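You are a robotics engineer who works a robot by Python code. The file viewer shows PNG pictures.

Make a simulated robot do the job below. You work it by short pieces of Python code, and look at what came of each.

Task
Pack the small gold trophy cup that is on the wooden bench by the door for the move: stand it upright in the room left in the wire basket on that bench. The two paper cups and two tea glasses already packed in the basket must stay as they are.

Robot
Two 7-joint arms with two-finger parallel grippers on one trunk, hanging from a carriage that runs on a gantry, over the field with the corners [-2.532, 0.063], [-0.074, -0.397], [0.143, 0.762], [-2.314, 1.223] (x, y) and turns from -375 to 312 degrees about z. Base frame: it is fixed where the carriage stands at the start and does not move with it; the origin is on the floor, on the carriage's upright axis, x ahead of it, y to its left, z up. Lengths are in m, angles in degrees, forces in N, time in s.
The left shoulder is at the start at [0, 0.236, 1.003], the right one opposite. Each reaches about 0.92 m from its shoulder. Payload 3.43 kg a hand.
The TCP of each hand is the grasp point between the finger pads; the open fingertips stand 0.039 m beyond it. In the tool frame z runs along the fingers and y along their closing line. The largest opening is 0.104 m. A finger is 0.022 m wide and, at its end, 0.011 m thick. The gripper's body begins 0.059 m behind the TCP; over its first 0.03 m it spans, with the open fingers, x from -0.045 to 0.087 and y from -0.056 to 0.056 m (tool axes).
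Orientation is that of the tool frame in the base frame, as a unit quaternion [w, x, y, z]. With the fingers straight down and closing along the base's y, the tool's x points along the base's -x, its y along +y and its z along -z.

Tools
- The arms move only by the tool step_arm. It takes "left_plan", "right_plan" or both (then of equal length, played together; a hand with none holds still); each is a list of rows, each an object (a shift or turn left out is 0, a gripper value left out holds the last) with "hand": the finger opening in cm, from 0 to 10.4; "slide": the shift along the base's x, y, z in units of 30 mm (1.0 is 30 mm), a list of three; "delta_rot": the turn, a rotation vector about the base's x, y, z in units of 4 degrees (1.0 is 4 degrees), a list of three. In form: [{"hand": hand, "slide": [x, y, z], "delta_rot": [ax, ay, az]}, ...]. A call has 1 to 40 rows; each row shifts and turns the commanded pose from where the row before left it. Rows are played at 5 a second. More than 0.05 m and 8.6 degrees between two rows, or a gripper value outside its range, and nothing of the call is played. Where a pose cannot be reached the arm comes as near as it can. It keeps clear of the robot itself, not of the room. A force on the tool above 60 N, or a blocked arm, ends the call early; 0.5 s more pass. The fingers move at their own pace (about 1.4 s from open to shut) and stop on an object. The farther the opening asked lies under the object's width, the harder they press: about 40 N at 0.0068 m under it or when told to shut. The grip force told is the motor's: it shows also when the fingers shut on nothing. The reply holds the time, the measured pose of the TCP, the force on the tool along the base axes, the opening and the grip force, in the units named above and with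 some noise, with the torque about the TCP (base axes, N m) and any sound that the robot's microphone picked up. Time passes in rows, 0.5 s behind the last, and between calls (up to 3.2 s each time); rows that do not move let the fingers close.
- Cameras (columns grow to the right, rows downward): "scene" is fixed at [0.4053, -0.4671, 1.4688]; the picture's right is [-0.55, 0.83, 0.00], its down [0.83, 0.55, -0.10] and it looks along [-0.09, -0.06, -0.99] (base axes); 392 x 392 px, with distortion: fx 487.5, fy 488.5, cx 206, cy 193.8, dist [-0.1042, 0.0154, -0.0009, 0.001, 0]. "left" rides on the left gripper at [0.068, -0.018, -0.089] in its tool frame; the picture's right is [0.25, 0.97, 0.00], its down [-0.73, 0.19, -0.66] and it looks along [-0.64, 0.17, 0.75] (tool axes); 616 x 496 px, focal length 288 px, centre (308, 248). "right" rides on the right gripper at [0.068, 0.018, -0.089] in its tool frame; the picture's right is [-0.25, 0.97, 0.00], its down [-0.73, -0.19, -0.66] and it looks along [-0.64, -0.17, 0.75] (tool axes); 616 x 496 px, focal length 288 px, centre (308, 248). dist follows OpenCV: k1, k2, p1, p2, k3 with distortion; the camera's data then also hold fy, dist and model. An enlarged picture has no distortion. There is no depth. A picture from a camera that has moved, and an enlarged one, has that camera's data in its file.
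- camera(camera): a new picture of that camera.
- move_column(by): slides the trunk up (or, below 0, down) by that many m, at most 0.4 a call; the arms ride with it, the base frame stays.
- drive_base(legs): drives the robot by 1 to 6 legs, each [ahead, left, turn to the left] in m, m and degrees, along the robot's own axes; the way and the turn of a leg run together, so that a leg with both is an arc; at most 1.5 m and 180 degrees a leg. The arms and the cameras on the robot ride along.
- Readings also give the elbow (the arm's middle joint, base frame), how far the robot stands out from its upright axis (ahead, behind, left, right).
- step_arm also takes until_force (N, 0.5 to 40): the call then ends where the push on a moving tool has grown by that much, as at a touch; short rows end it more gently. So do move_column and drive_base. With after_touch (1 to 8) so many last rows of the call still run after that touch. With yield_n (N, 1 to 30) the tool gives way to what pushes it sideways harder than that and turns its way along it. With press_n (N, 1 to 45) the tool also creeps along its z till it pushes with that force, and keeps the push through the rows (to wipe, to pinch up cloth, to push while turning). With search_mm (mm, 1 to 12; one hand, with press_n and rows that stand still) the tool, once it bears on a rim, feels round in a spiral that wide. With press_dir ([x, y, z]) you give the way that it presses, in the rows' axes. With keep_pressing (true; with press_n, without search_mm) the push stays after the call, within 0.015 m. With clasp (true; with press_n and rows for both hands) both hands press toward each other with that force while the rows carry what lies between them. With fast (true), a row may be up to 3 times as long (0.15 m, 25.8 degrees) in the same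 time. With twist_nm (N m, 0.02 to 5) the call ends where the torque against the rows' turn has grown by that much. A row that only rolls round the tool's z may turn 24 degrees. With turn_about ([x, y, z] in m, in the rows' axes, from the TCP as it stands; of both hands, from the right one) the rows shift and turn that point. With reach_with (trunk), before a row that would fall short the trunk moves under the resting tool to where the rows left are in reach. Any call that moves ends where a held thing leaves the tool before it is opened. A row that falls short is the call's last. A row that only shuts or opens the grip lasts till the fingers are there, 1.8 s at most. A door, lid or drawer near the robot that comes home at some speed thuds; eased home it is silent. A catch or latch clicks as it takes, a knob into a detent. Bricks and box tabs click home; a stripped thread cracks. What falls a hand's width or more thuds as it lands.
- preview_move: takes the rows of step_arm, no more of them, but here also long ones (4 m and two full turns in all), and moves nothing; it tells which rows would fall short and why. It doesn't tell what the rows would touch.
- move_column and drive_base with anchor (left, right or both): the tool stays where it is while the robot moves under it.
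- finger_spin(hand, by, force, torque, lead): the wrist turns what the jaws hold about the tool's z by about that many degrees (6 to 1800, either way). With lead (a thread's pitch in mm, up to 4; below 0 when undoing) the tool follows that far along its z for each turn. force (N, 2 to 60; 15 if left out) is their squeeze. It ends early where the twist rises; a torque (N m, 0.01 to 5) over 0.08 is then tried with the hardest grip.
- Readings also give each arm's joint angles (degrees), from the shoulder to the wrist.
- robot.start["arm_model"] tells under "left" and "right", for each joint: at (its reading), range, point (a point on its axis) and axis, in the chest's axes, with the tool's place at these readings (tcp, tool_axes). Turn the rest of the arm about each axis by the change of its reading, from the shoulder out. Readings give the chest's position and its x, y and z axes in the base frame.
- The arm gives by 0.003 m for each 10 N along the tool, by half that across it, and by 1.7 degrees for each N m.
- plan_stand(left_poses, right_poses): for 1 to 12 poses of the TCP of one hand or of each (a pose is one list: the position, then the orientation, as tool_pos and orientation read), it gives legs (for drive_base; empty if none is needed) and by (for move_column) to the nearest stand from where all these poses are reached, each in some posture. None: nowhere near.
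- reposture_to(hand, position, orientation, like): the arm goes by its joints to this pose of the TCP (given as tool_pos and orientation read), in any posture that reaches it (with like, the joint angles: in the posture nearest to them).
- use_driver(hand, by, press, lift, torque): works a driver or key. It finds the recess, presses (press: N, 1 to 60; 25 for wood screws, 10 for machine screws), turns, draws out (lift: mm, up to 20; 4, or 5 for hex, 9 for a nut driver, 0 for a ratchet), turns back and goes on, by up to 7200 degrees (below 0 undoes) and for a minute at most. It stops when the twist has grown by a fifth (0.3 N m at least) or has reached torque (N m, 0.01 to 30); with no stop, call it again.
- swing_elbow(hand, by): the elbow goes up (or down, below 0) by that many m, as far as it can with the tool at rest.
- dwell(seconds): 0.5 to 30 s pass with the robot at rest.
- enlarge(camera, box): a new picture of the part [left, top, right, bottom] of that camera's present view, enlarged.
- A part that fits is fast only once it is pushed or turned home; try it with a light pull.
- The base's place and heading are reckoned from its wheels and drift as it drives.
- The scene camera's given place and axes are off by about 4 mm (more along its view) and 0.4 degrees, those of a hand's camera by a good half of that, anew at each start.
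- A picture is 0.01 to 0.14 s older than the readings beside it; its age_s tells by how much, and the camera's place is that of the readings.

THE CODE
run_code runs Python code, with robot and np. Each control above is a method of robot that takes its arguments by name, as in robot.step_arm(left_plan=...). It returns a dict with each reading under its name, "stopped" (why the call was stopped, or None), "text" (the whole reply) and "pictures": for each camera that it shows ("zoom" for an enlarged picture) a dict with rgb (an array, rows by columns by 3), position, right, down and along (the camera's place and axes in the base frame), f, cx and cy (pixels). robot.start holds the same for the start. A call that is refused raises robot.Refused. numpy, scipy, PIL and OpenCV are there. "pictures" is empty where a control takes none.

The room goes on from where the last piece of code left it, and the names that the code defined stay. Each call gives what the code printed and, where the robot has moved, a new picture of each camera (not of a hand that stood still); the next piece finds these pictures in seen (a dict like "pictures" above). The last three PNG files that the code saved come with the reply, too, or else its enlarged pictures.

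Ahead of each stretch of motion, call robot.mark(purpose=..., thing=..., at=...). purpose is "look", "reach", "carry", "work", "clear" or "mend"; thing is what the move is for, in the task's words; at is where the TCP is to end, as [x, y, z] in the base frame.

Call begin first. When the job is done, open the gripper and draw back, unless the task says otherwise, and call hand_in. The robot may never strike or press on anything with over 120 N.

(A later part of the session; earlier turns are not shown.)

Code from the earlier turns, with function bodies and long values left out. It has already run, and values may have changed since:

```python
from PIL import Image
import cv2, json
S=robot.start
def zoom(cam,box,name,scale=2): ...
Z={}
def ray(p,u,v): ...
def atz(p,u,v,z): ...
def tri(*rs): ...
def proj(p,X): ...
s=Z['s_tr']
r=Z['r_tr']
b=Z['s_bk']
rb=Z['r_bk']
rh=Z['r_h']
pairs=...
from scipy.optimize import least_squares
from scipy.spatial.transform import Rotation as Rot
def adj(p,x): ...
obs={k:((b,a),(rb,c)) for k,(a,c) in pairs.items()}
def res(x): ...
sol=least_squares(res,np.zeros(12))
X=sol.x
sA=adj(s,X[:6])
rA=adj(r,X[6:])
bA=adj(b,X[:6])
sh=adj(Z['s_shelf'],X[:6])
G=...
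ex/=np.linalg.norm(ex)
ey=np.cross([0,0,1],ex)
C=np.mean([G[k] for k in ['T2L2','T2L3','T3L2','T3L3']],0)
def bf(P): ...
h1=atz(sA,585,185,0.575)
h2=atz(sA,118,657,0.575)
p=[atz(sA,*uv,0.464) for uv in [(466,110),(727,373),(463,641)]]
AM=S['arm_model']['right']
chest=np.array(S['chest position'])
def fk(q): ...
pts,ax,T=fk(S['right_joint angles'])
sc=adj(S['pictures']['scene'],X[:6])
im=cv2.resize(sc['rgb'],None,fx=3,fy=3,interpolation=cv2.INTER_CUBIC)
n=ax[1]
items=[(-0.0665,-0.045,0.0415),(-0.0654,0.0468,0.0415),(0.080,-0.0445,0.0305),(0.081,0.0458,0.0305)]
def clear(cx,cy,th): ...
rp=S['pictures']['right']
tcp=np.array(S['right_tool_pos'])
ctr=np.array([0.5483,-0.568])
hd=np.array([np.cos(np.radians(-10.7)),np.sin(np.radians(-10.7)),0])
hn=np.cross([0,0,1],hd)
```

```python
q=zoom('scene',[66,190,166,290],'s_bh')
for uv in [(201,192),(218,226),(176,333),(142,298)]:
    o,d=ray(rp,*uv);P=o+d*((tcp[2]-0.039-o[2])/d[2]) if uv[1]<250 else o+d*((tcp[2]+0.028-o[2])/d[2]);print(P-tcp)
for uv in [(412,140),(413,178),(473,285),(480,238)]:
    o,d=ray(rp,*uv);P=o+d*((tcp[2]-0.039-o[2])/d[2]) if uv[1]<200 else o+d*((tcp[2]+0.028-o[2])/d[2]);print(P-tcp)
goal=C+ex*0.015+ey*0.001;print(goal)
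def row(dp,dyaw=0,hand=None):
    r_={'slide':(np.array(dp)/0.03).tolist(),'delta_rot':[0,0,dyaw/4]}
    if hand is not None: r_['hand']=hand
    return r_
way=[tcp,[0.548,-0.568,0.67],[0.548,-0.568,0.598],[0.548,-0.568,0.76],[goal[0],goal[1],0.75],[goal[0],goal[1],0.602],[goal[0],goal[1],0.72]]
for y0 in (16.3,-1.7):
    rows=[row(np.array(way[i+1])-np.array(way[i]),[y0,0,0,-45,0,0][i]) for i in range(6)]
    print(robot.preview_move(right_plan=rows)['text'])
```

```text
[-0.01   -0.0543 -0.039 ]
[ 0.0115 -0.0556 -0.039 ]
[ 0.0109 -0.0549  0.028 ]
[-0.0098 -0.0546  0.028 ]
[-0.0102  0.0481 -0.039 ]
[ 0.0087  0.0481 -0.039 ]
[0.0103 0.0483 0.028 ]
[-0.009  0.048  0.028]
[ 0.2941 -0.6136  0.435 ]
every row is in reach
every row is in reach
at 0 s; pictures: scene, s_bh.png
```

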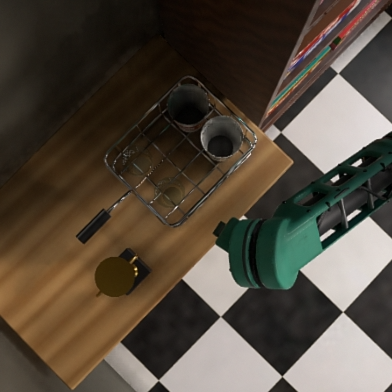

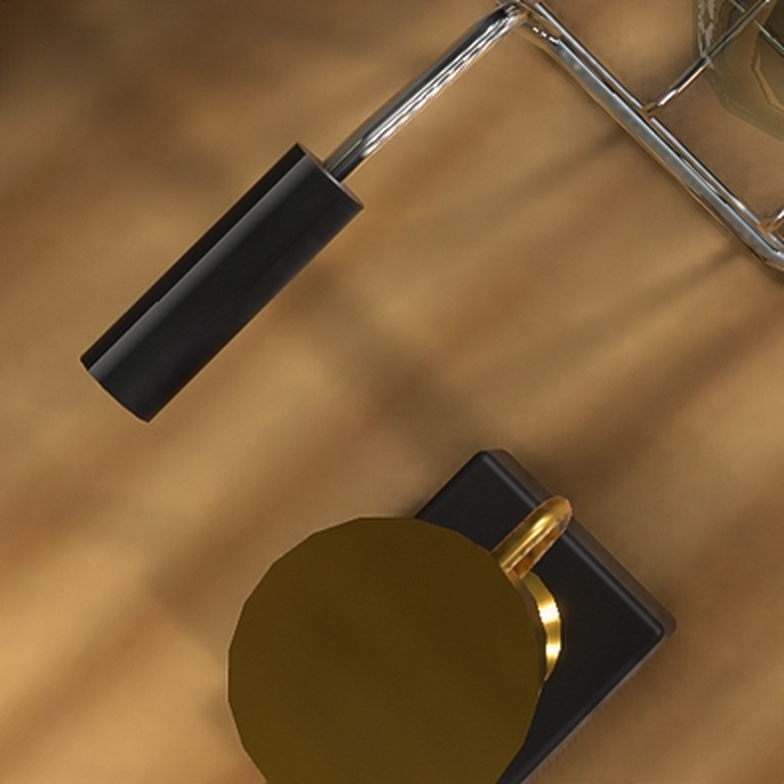

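```python
def ease(n):
    t=np.linspace(0,1,n+1);return t*t*(3-2*t)
def line(dp,n,dyaw=0,hand=None):
    return [row(np.array(dp)*d,dyaw*d,hand) for d in np.diff(ease(n))]
tgt=np.array([0.548,-0.565,0.668])
robot.mark(purpose='reach',thing='small gold trophy cup',at=[0.548,-0.565,0.598])
R1=robot.step_arm(right_plan=line(tgt-tcp,10,-1.7,9.4))
print(R1['text'])
```

```text
time: 2.4
left_tool_pos: [0.3234, -0.0594, 0.7223]
left_orientation: [0.0, 0.0, 1.0, 0.0]
left_ft_force: [0.8, -0.5, 0.2]
left_moment: [-0.02, 0.0, 0.02]
left_width: 0.1039
left_finger_force: 0.1
left_joint angles: [-42.3, -31.8, 95.1, 49.2, 59.8, -147.6, 102.1]
left_elbow: [0.0545, 0.1855, 0.8282]
right_tool_pos: [0.5463, -0.5666, 0.6676]
right_orientation: [0.0, 0.012, 1.0, 0.003]
right_ft_force: [-0.5, -0.1, 0.1]
right_moment: [0.01, -0.01, 0.02]
right_width: 0.094
right_finger_force: 0.0
right_joint angles: [31.3, 36.4, 37.9, 23.9, 42.3, -121.9, 12.2]
right_elbow: [0.2244, -0.3726, 0.8628]
right joints allow a turn about the tool's z of: [160.0, -190.0]
trunk travel left (down, up): [-0.016, 0.624]
robot x, y, heading: [-0.0005, -0.0036, -0.0]
stands out: [0.598, 0.151, 0.38, 0.628]
chest position: [0.0005, -0.0004, 1.0036]
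chest axes: [[1.0, 0.0, 0.0], [0.0, 1.0, 0.0], [0.0, 0.0, 1.0]]
at 2 s; pictures: scene, right
```

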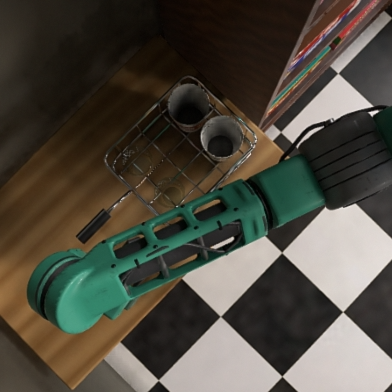

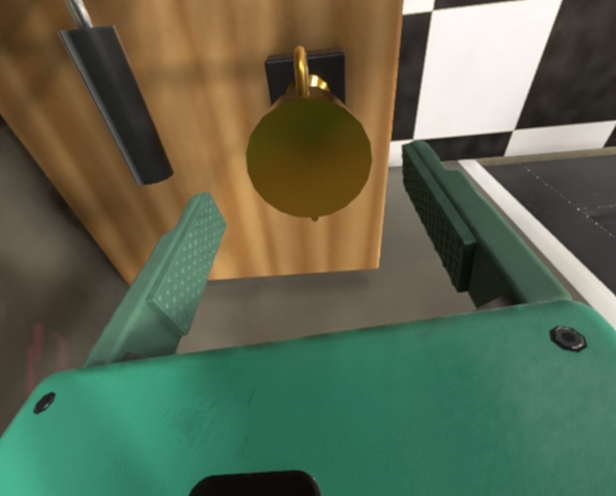

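```python
t2=zoom('right',[185,35,435,236],'t2')
print({a:b_ for a,b_ in t2.items() if a!='rgb'})
print({a:b_ for a,b_ in seen['right'].items() if a!='rgb'})
```

```text
{'position': array([ 0.4808, -0.5476,  0.7568]), 'right': array([0.276 , 0.9611, 0.006 ]), 'down': array([ 0.7255, -0.2124,  0.6546]), 'along': array([ 0.6305, -0.1763, -0.756 ]), 'f': 1418.4, 'cx': 606.2, 'cy': 1050.4, 'age_s': 0.025}
{'position': array([ 0.4808, -0.5476,  0.7568]), 'right': array([0.276 , 0.9611, 0.006 ]), 'down': array([ 0.7255, -0.2124,  0.6546]), 'along': array([ 0.6305, -0.1763, -0.756 ]), 'f': 287.8, 'cx': 308.0, 'cy': 248.0, 'age_s': 0.025}
at 2 s; pictures: t2.png
```

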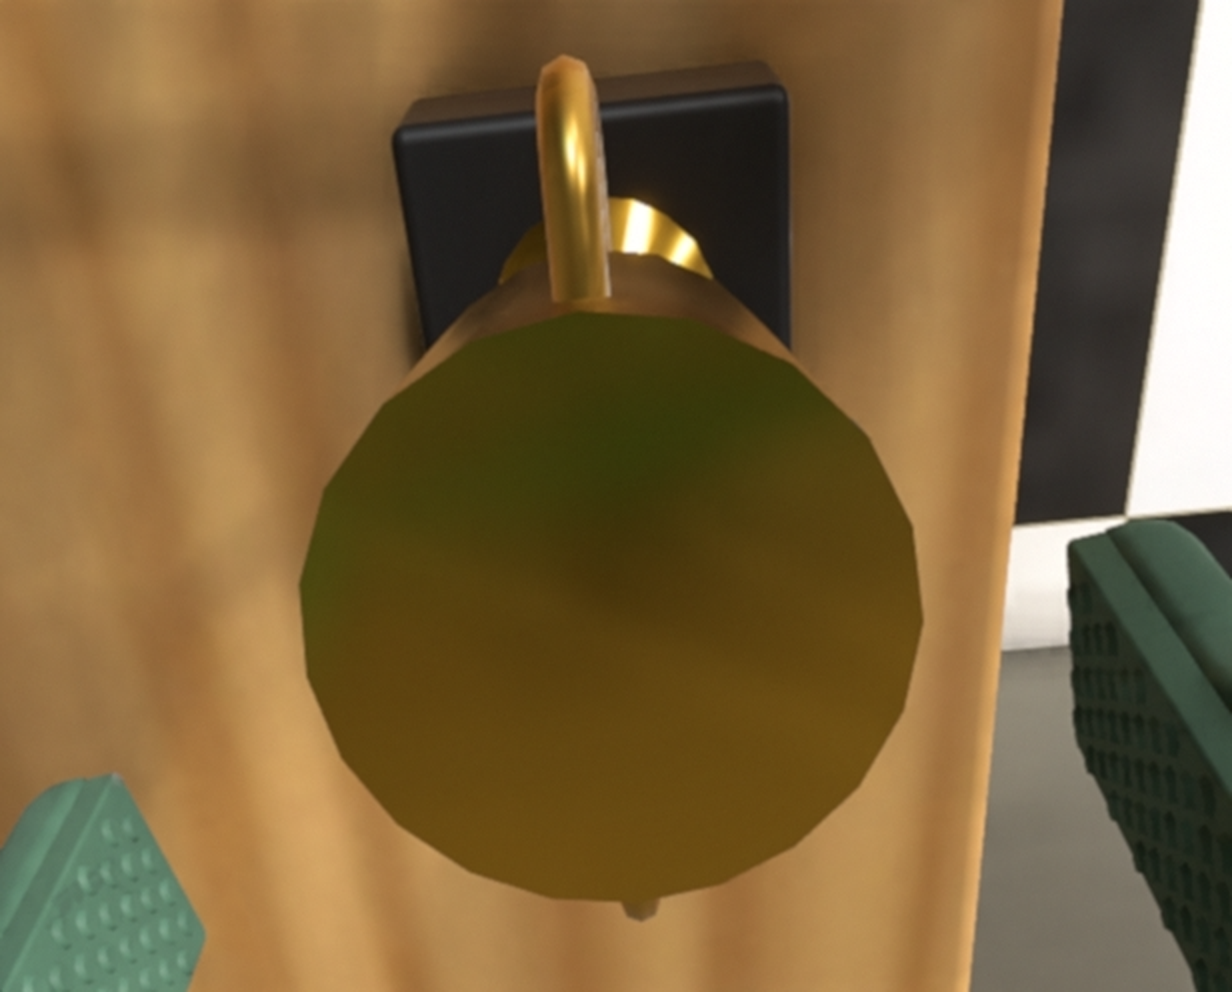

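```python
V=[(578,310),(692,319),(793,362),(870,436),(913,525),(923,620),(904,710),(858,788),(795,846),(720,884),(640,901),(553,898),(470,871),(398,824),(340,757),(306,676),(299,583),(323,489),(383,405),(472,342)]
tcp1=np.array(R1['right_tool_pos'])
for z in (0.6,0.603,0.606):
    P=np.array([atz(t2,*uv,z) for uv in V]);c=P.mean(0);print(z,c,np.linalg.norm(P-c,axis=1).mean(),np.linalg.norm(P-c,axis=1).std())
F=np.array([atz(t2,*uv,tcp1[2]-0.039) for uv in [(118,775),(206,936),(1068,543),(1074,730)]]);print(F,F.mean(0))
for z in (0.46,0.465,0.47):
    a,c_=atz(t2,392,131,z),atz(t2,788,86,z);print(a,c_,np.linalg.norm(a-c_),(a+c_)/2+hd*0.0345)
print(tri(ray(t2,783,90),ray(r,688,225)),tri(ray(t2,783,90),ray(sA,722,373)))
print('handle end',tri(ray(seen['right'],172,177),ray(adj(q,X[:6]),148,420)))
```

```text
0.6 [ 0.5517 -0.5663  0.6   ] 0.03633826080050938 9.12037506797881e-05
0.603 [ 0.5504 -0.566   0.603 ] 0.03564301346376495 8.94587809601335e-05
0.606 [ 0.549  -0.5656  0.606 ] 0.0349477661270205 8.771381124049717e-05
[[ 0.538  -0.6151  0.6286]
 [ 0.559  -0.6157  0.6286]
 [ 0.5406 -0.52    0.6286]
 [ 0.5601 -0.5208  0.6286]] [ 0.5494 -0.5679  0.6286]
[ 0.5106 -0.5938  0.46  ] [ 0.5235 -0.525   0.46  ] 0.06994766534700782 [ 0.5509 -0.5658  0.46  ]
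[ 0.5101 -0.593   0.465 ] [ 0.5228 -0.5254  0.465 ] 0.06876930171245585 [ 0.5503 -0.5656  0.465 ]
[ 0.5096 -0.5922  0.47  ] [ 0.522  -0.5258  0.47  ] 0.06759093807790376 [ 0.5497 -0.5654  0.47  ]
(array([ 0.5224, -0.527 ,  0.4661]), [np.float64(0.0007595923839020774), np.float64(0.0007595923839019682)]) (array([ 0.5199, -0.5275,  0.4829]), [np.float64(0.0005608266730975054), np.float64(0.0005608266730975071)])
handle end (array([ 0.5331, -0.6452,  0.6025]), [np.float64(0.0016351958638465476), np.float64(0.0016351958638467616)])
at 2 s; pictures: none, as the robot has not moved
```

```python
robot.mark(purpose='reach',thing='small gold trophy cup',at=[0.549,-0.564,0.599])
R2=robot.step_arm(right_plan=line([0.001,0.0018,-0.069],7)+[{'hand':6.4}])
print(R2['text'])
```

```text
time: 5.7
left_tool_pos: [0.3234, -0.0595, 0.7224]
left_orientation: [0.0, 0.0, 1.0, 0.0]
left_ft_force: [0.1, -0.7, -0.5]
left_moment: [-0.02, 0.01, -0.01]
left_width: 0.1039
left_finger_force: 0.1
left_joint angles: [-42.3, -31.7, 95.1, 49.2, 59.9, -147.6, 102.2]
left_elbow: [0.0545, 0.1855, 0.8282]
right_tool_pos: [0.549, -0.5644, 0.5976]
right_orientation: [0.001, 0.017, 1.0, 0.002]
right_ft_force: [-0.7, -0.7, -0.1]
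right_moment: [0.03, 0.02, -0.02]
right_width: 0.0705
right_finger_force: 31.3
right_joint angles: [31.0, 37.7, 29.2, 23.7, 35.9, -110.3, 6.6]
right_elbow: [0.2243, -0.3696, 0.8467]
right joints allow a turn about the tool's z of: [170.0, -180.0]
trunk travel left (down, up): [-0.016, 0.624]
robot x, y, heading: [-0.0005, -0.0036, -0.0]
stands out: [0.598, 0.151, 0.38, 0.625]
chest position: [0.0005, -0.0005, 1.0036]
chest axes: [[1.0, 0.0, 0.0], [0.0, 1.0, 0.0], [0.0, 0.0, 1.0]]
at 6 s; pictures: scene, right
```

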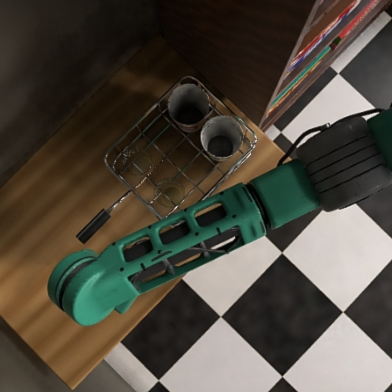

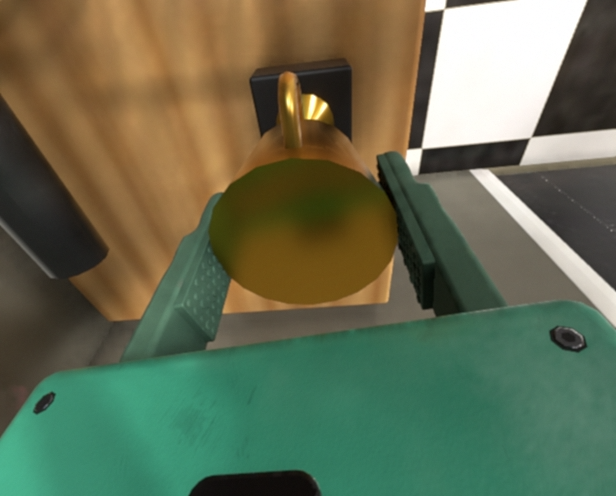

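```python
g0=zoom('right',[190,40,420,225],'g0')
def ss(t,a,b_):
    u=np.clip((t-a)/(b_-a),0,1);return u*u*(3-2*u)
p0=np.array([0.549,-0.5637,0.598]);p1=np.array([0.294,-0.611,0.745])
t=np.linspace(0,1,25)
h=ss(t,0.24,0.95)
zz=p0[2]+(0.795-p0[2])*ss(t,0,0.5)+(p1[2]-0.795)*ss(t,0.68,1)
path=np.c_[p0[0]+(p1[0]-p0[0])*h,p0[1]+(p1[1]-p0[1])*ss(t,0.4,0.95),zz]
rows=[row(d,-45*dh) for d,dh in zip(np.diff(path,axis=0),np.diff(h))]
pv=robot.preview_move(right_plan=rows)['text'];print(pv)
if 'every row' in pv:
    robot.mark(purpose='carry',thing='small gold trophy cup',at=[0.294,-0.611,0.603])
    R3=robot.step_arm(right_plan=rows);print(R3['text'])
```

```text
every row is in reach
time: 10.8
left_tool_pos: [0.3232, -0.0591, 0.7223]
left_orientation: [0.0, 0.0, 1.0, 0.0]
left_ft_force: [-0.3, -0.1, 0.9]
left_moment: [0.0, -0.02, 0.02]
left_width: 0.1039
left_finger_force: 0.0
left_joint angles: [-42.3, -32.1, 96.2, 48.2, 59.6, -147.2, 101.9]
left_elbow: [0.0563, 0.1822, 0.8288]
right_tool_pos: [0.2931, -0.6121, 0.7443]
right_orientation: [0.001, 0.395, 0.919, -0.001]
right_ft_force: [0.6, -0.5, -2.8]
right_moment: [-0.01, 0.01, -0.01]
right_width: 0.0705
right_finger_force: 30.8
right_joint angles: [52.1, -16.4, 88.3, 43.6, 66.1, -154.9, 60.5]
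right_elbow: [0.0731, -0.3292, 0.8326]
right joints allow a turn about the tool's z of: [110.0, -240.0]
trunk travel left (down, up): [-0.016, 0.624]
robot x, y, heading: [-0.0005, -0.0036, -0.0]
stands out: [0.381, 0.152, 0.381, 0.668]
chest position: [-0.0003, 0.0003, 1.0011]
chest axes: [[1.0, 0.0, -0.0001], [0.0, 1.0, 0.0002], [0.0001, -0.0002, 1.0]]
at 11 s; pictures: scene, right, g0.png
```

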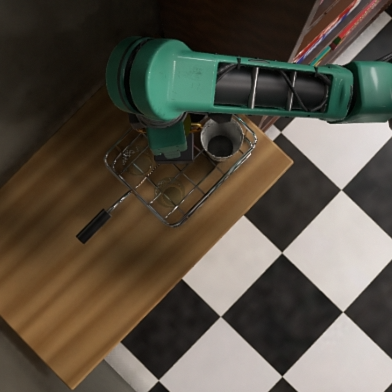

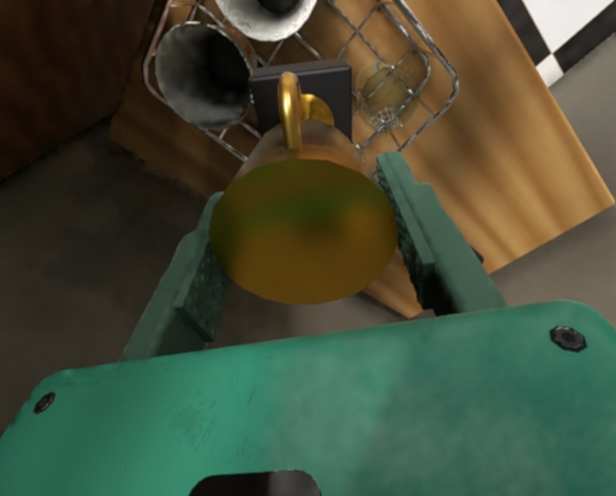

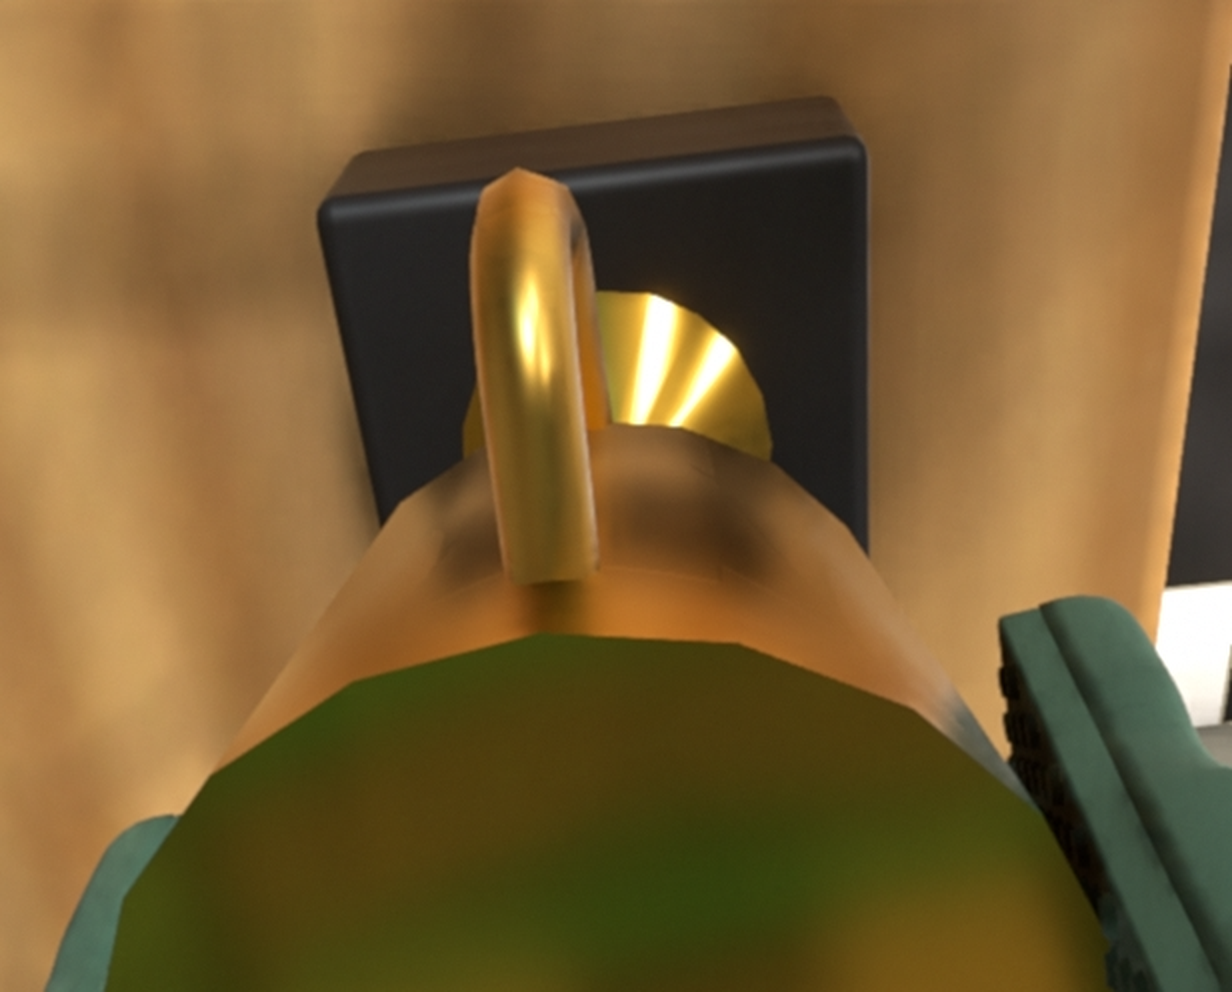

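```python
h3=zoom('right',[140,0,470,265],'h3')
s3=zoom('scene',[110,100,250,240],'s3',3)
```

```text
at 11 s; pictures: h3.png, s3.png
```

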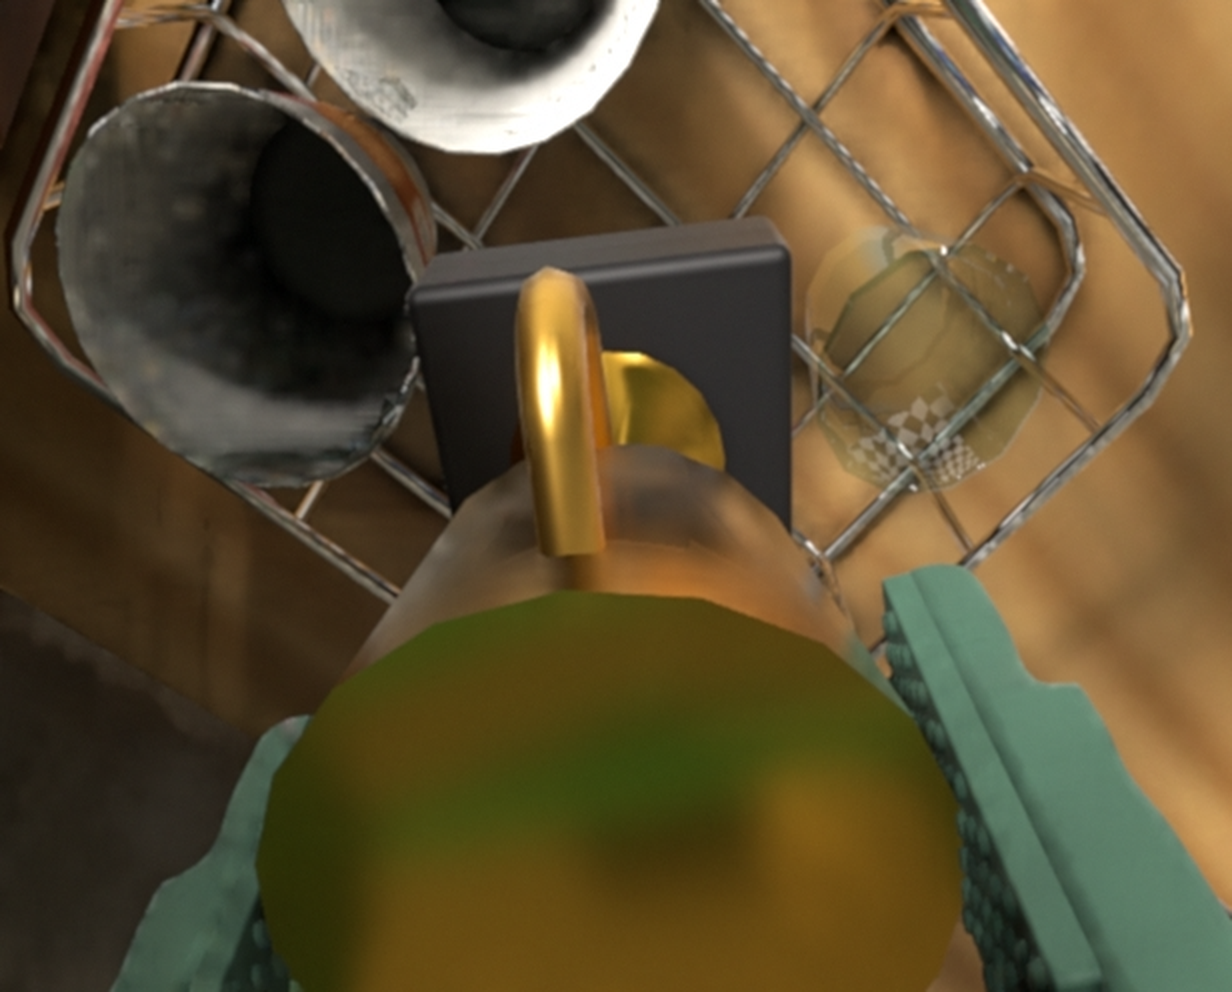

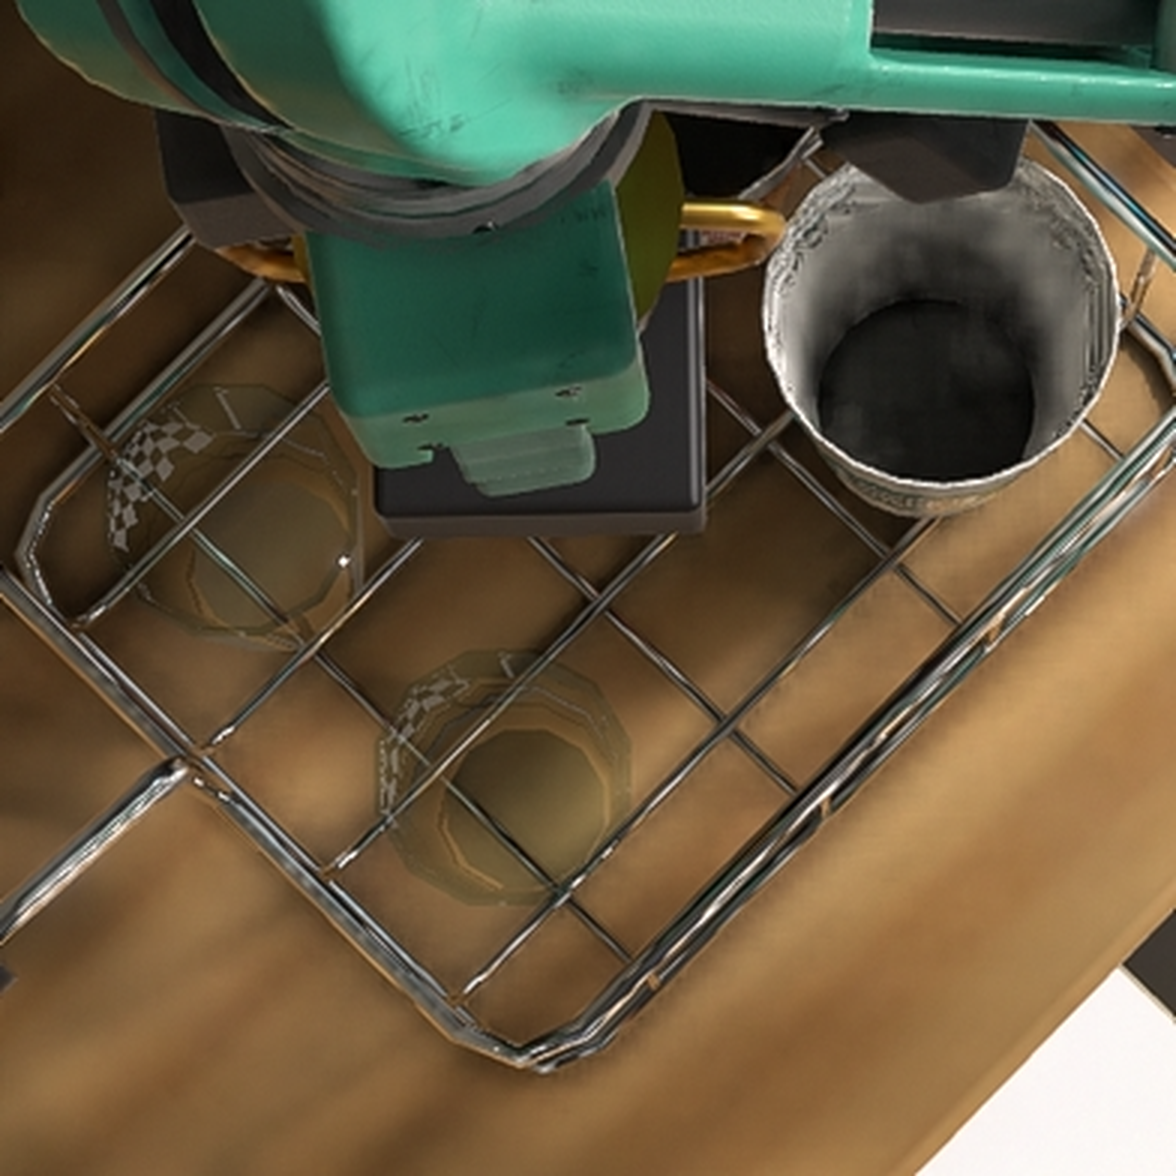

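```python
def circ(P):
    P=np.array(P)[:,:2];A=np.c_[2*P,np.ones(len(P))];k=np.linalg.lstsq(A,(P**2).sum(1),rcond=None)[0];return np.r_[k[:2],np.sqrt(k[2]+k[0]**2+k[1]**2)]
zt=0.4655+0.7443-0.5976
s3A=adj(s3,X[:6])
a,c_=bf(atz(s3A,374,514,zt)),bf(atz(s3A,698,511,zt));d=(c_-a)[:2];L=np.linalg.norm(d);n_=np.array([-d[1],d[0]])/L
cs=(a+c_)[:2]/2+n_*L/2
print('scene',a,c_,L,cs,np.degrees(np.arctan2(d[1],d[0])),clear(*cs,-45))
a,c_=bf(atz(h3,408,291,zt)),bf(atz(h3,789,247,zt));d=(c_-a)[:2];L=np.linalg.norm(d);n_=np.array([d[1],-d[0]])/L
print('hand',a,c_,L,(a+c_)[:2]/2+n_*L/2,np.degrees(np.arctan2(d[1],d[0])))
print('T2L1',bf(atz(h3,810,117,0.435)),'T1L1',bf(atz(h3,938,264,0.435)),'T3L3',bf(atz(h3,474,243,0.435)))
for z in (0.535,0.545,0.555):
    print(z,'A',circ([bf(atz(h3,*uv,z)) for uv in [(190,82),(95,127),(57,230),(85,360),(200,465),(280,488),(380,445),(417,365),(385,205),(290,108)]]),'B',circ([bf(atz(h3,*uv,z)) for uv in [(283,0),(335,85),(420,145),(490,154),(575,122),(635,55),(659,0)]]))
for z in (0.51,0.52,0.53): print(z,'glB',circ([bf(atz(h3,*uv,z)) for uv in [(930,240),(1025,280),(1045,340),(1020,440),(935,490),(850,470),(818,400),(830,320)]]))
```

```text
scene [ 0.062  -0.0015  0.6122] [0.0136 0.0476 0.6122] 0.06901288543942356 [ 0.0132 -0.0012] 134.56606289039584 (np.float64(0.01086567749416182), np.float64(-0.0011923853598055064), np.float64(-0.0027657147163753617))
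hand [-0.0356  0.0024  0.6122] [0.0132 0.0505 0.6122] 0.0685564792302353 [0.0129 0.002 ] 44.58917279389996
T2L1 [0.03   0.0712 0.435 ] T1L1 [0.089  0.0702 0.435 ] T3L3 [-0.03   -0.0184  0.435 ]
0.535 A [-0.0672 -0.0458  0.0434] B [-0.0653  0.0496  0.0429]
0.545 A [-0.066  -0.0423  0.042 ] B [-0.0642  0.05    0.0414]
0.555 A [-0.0647 -0.0388  0.0405] B [-0.063   0.0503  0.04  ]
0.51 glB [0.0856 0.0492 0.0318]
0.52 glB [0.082  0.0495 0.0309]
0.53 glB [0.0784 0.0498 0.0299]
at 11 s; pictures: none, as the robot has not moved
```

```python
robot.mark(purpose='carry',thing='small gold trophy cup',at=[0.296,-0.610,0.603])
R4=robot.step_arm(right_plan=line([0.002,0.001,-0.129],12))
print(R4['stopped'],R4['right_tool_pos'],R4['right_ft_force'],R4['right_moment'])
if not R4['stopped'] and R4['right_ft_force'][2]<0 and np.hypot(*R4['right_ft_force'][:2])<2.5:
    R5=robot.step_arm(right_plan=[row([0,0,-0.0016])]*13,until_force=3)
    print(R5['text'])
```

```text
None [0.2955, -0.6111, 0.6167] [0.6, 0.4, -2.3] [0.0, -0.05, 0.02]
time: 16.2
left_tool_pos: [0.3233, -0.0592, 0.7224]
left_orientation: [0.0, 0.0, 1.0, 0.0]
left_ft_force: [-0.4, 0.7, -0.1]
left_moment: [-0.03, -0.01, 0.0]
left_width: 0.1039
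left_finger_force: 0.0
left_joint angles: [-42.3, -32.2, 96.3, 48.1, 59.3, -146.9, 101.6]
left_elbow: [0.0554, 0.1849, 0.8253]
right_tool_pos: [0.2957, -0.6095, 0.6048]
right_orientation: [0.0, 0.395, 0.919, 0.001]
right_ft_force: [0.6, 0.9, -2.1]
right_moment: [0.02, -0.03, 0.02]
right_width: 0.0705
right_finger_force: 31.4
right_joint angles: [51.8, -15.1, 62.6, 56.3, 47.5, -130.6, 42.2]
right_elbow: [0.0632, -0.3156, 0.7664]
right joints allow a turn about the tool's z of: [140.0, -220.0]
trunk travel left (down, up): [-0.016, 0.624]
robot x, y, heading: [-0.0005, -0.0036, -0.0]
stands out: [0.381, 0.152, 0.381, 0.667]
chest position: [-0.0003, -0.0001, 1.003]
chest axes: [[1.0, 0.0, -0.0001], [0.0, 1.0, 0.0001], [0.0001, -0.0001, 1.0]]
stopped in row 11 (right hand): the force on the tool changed by as much as was asked; the commanded pose now lies on the row's line, as far along as the tool got
at 16 s; pictures: scene, right
```

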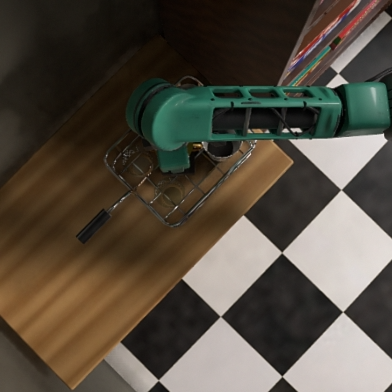

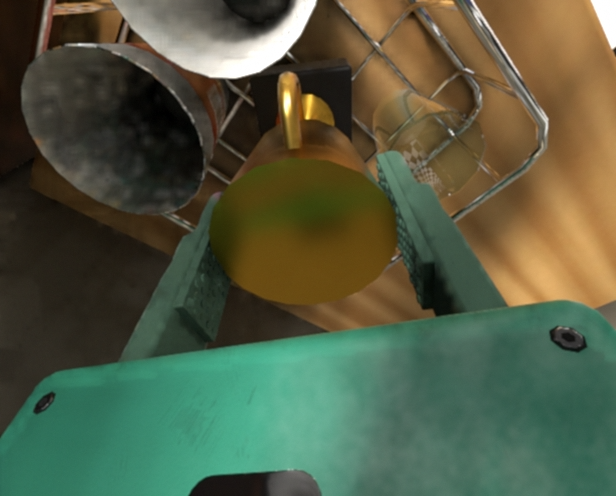

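```python
R6=robot.step_arm(right_plan=[row([0,0,-0.001])])
print(R6['right_tool_pos'],R6['right_ft_force'],R6['right_moment'])
if R6['right_ft_force'][2]>-1.5:
    robot.mark(purpose='clear',thing='small gold trophy cup',at=[0.335,-0.53,0.72])
    R7=robot.step_arm(right_plan=[{'hand':9.2}])
    print(R7['text'])
```

```text
[0.2962, -0.6092, 0.6049] [-0.7, -0.2, -0.5] [0.02, -0.01, 0.0]
time: 17.7
left_tool_pos: [0.3234, -0.0595, 0.7224]
left_orientation: [0.0, 0.0, 1.0, 0.0]
left_ft_force: [0.1, 0.5, -0.6]
left_mean force: [0.02, -0.13, -0.18]
left_moment: [0.02, -0.03, -0.02]
left_width: 0.1039
left_finger_force: 0.1
left_joint angles: [-42.3, -32.2, 96.2, 48.1, 59.3, -146.9, 101.6]
left_elbow: [0.0554, 0.1849, 0.8253]
right_tool_pos: [0.2961, -0.6109, 0.6021]
right_orientation: [0.001, 0.395, 0.919, -0.001]
right_ft_force: [0.1, -0.7, -0.7]
right_mean force: [-0.27, -0.26, 0.19]
right_moment: [0.0, 0.0, 0.01]
right_width: 0.0918
right_finger_force: 0.1
right_joint angles: [51.7, -15.1, 62.5, 56.3, 47.3, -130.4, 42.1]
right_elbow: [0.0652, -0.3174, 0.7662]
right joints allow a turn about the tool's z of: [140.0, -220.0]
trunk travel left (down, up): [-0.016, 0.624]
robot x, y, heading: [-0.0005, -0.0036, -0.0]
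stands out: [0.381, 0.152, 0.381, 0.666]
chest position: [-0.0002, -0.0002, 1.003]
chest axes: [[1.0, 0.0, 0.0], [0.0, 1.0, 0.0], [0.0, 0.0, 1.0]]
at 18 s; pictures: scene, right
```

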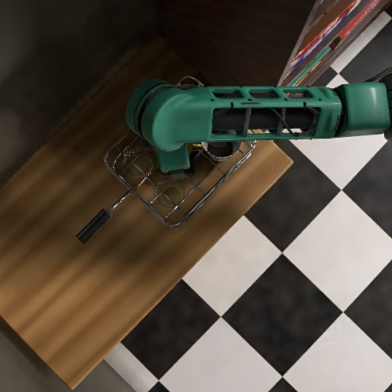

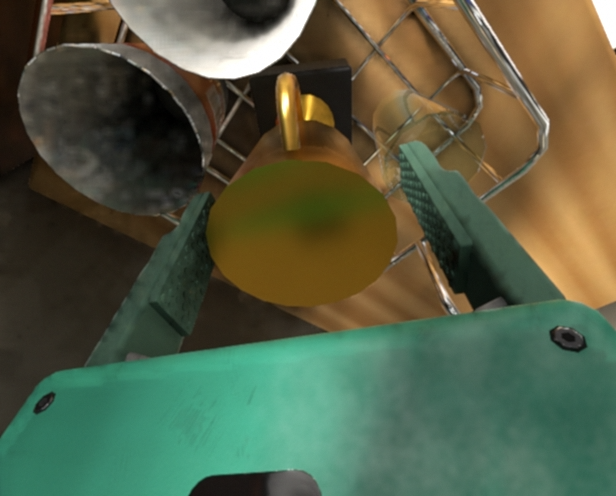

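```python
p0=np.array([0.296,-0.610,0.603]);p1=np.array([0.37,-0.425,0.715])
t=np.linspace(0,1,16);h=ss(t,0.4,1)
path=np.c_[p0[0]+(p1[0]-p0[0])*h,p0[1]+(p1[1]-p0[1])*h,p0[2]+(p1[2]-p0[2])*ss(t,0,0.58)]
rows=[row(d) for d in np.diff(path,axis=0)]
pv=robot.preview_move(right_plan=rows)['text'];print(pv)
if 'every row' in pv:
    robot.mark(purpose='clear',thing='small gold trophy cup',at=p1.tolist())
    R8=robot.step_arm(right_plan=rows);print(R8['text'])
    f=zoom('scene',[98,70,263,235],'s_end',3)
    Image.fromarray((0.5*f['rgb']+0.5*b['rgb']).astype(np.uint8)).save('blend.png')
```

```text
every row is in reach
time: 21.1
left_tool_pos: [0.3233, -0.0594, 0.7224]
left_orientation: [0.0, 0.0, 1.0, 0.0]
left_ft_force: [-0.6, -0.9, 1.0]
left_moment: [-0.01, -0.03, 0.03]
left_width: 0.1039
left_finger_force: 0.0
left_joint angles: [-42.3, -32.1, 96.2, 48.3, 59.6, -147.3, 101.9]
left_elbow: [0.0557, 0.1863, 0.8276]
right_tool_pos: [0.3699, -0.4274, 0.7147]
right_orientation: [0.001, 0.395, 0.919, -0.001]
right_ft_force: [0.5, 0.8, 0.1]
right_moment: [0.01, -0.03, -0.04]
right_width: 0.0918
right_finger_force: 0.0
right_joint angles: [27.2, -35.0, 88.3, 61.8, 65.3, -154.2, 84.7]
right_elbow: [0.0554, -0.2617, 0.8047]
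right joints allow a turn about the tool's z of: [90.0, -260.0]
trunk travel left (down, up): [-0.016, 0.624]
robot x, y, heading: [-0.0005, -0.0036, -0.0]
stands out: [0.433, 0.171, 0.381, 0.49]
chest position: [0.0, -0.0002, 1.0013]
chest axes: [[1.0, 0.0, 0.0], [0.0, 1.0, 0.0], [0.0, 0.0, 1.0]]
at 21 s; pictures: scene, right, s_end.png, blend.png
```

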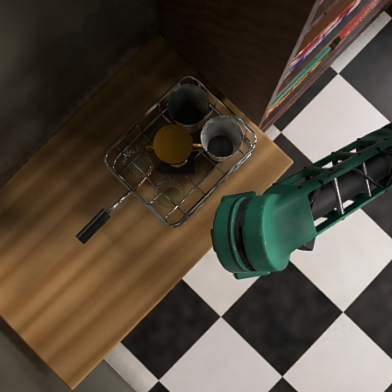

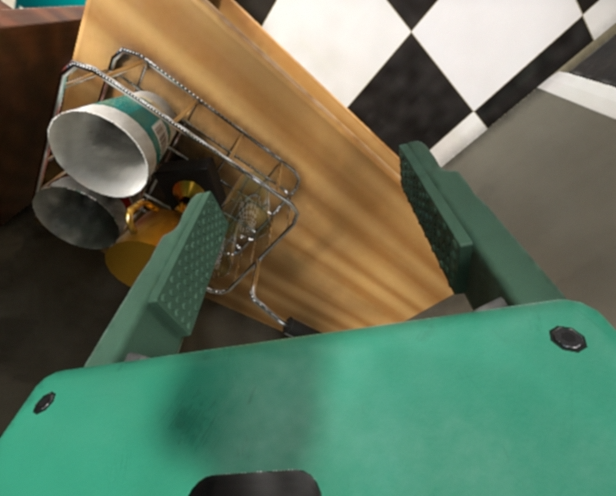

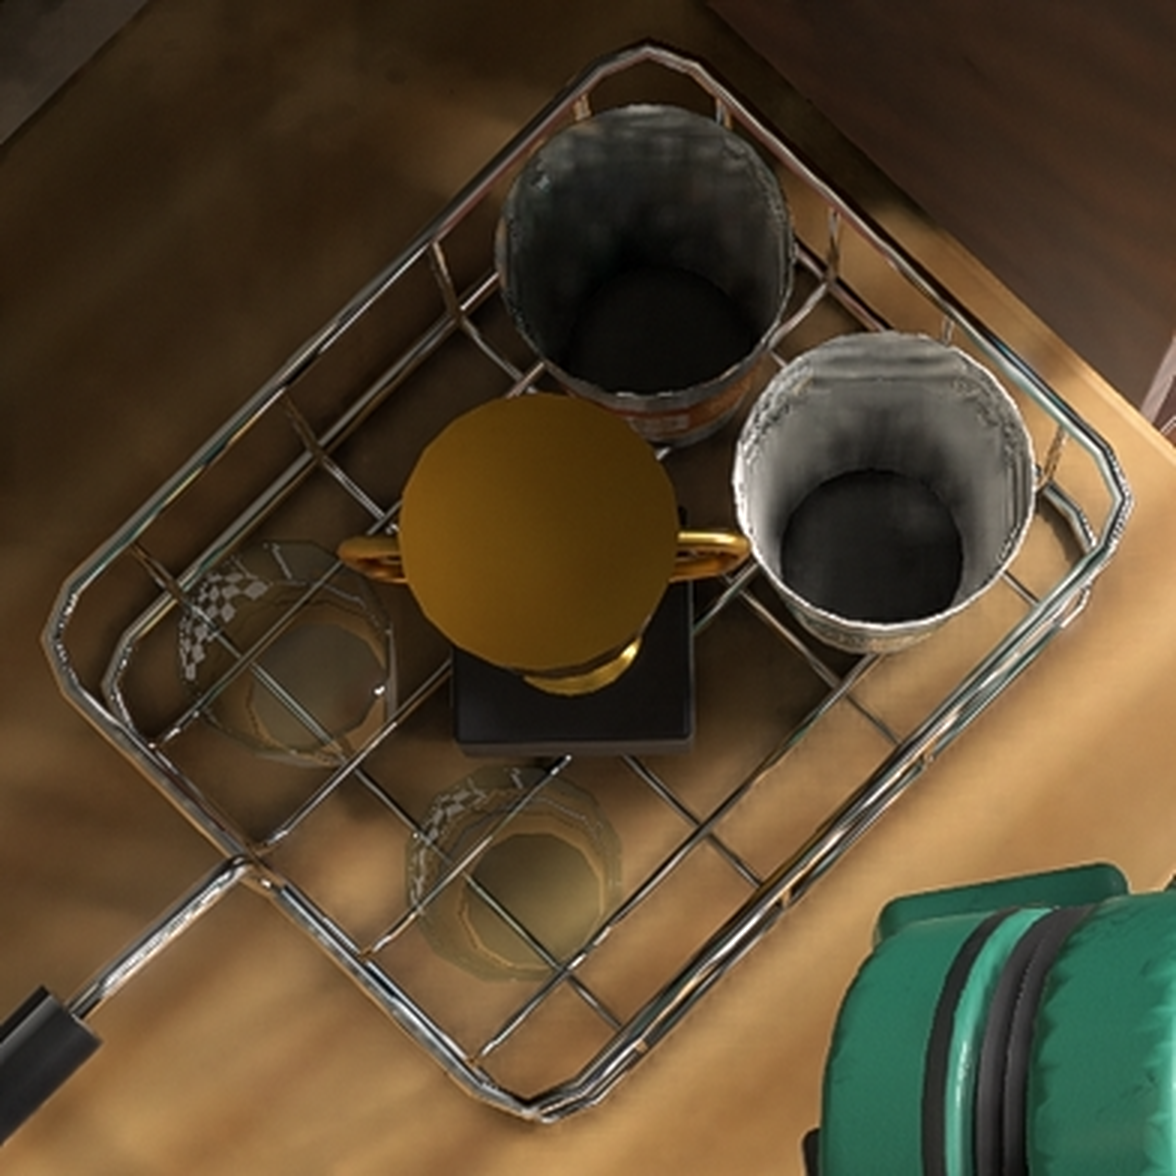

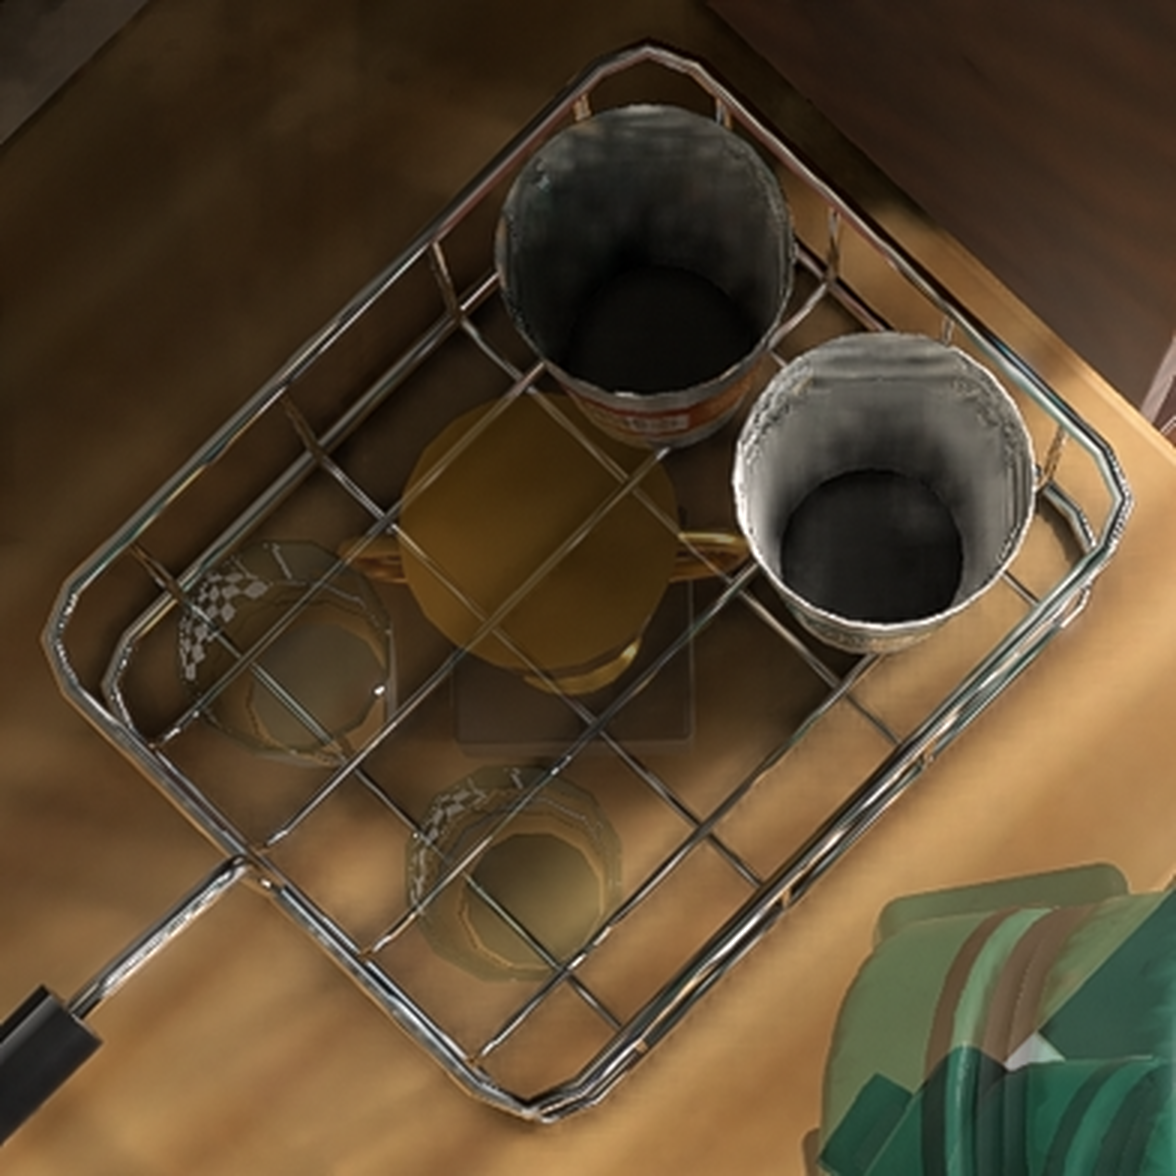

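```python
fA=adj(f,X[:6]);top=atz(fA,538,532,0.609)
a,c_=atz(fA,453,743,0.471),atz(fA,690,740,0.471);d=c_-a;m=(a+c_)/2+np.cross([0,0,1],d)/2
print(top,m,'tilt',np.degrees(np.arctan2(np.linalg.norm((top-m)[:2]),0.138)),bf(m))
```

```text
[ 0.2956 -0.6141  0.609 ] [ 0.2954 -0.6142  0.471 ] tilt 0.11701914657997237 [0.0164 0.0006 0.471 ]
at 21 s; pictures: none, as the robot has not moved
```

Request:
hand_in()

```text
Handed in.
```

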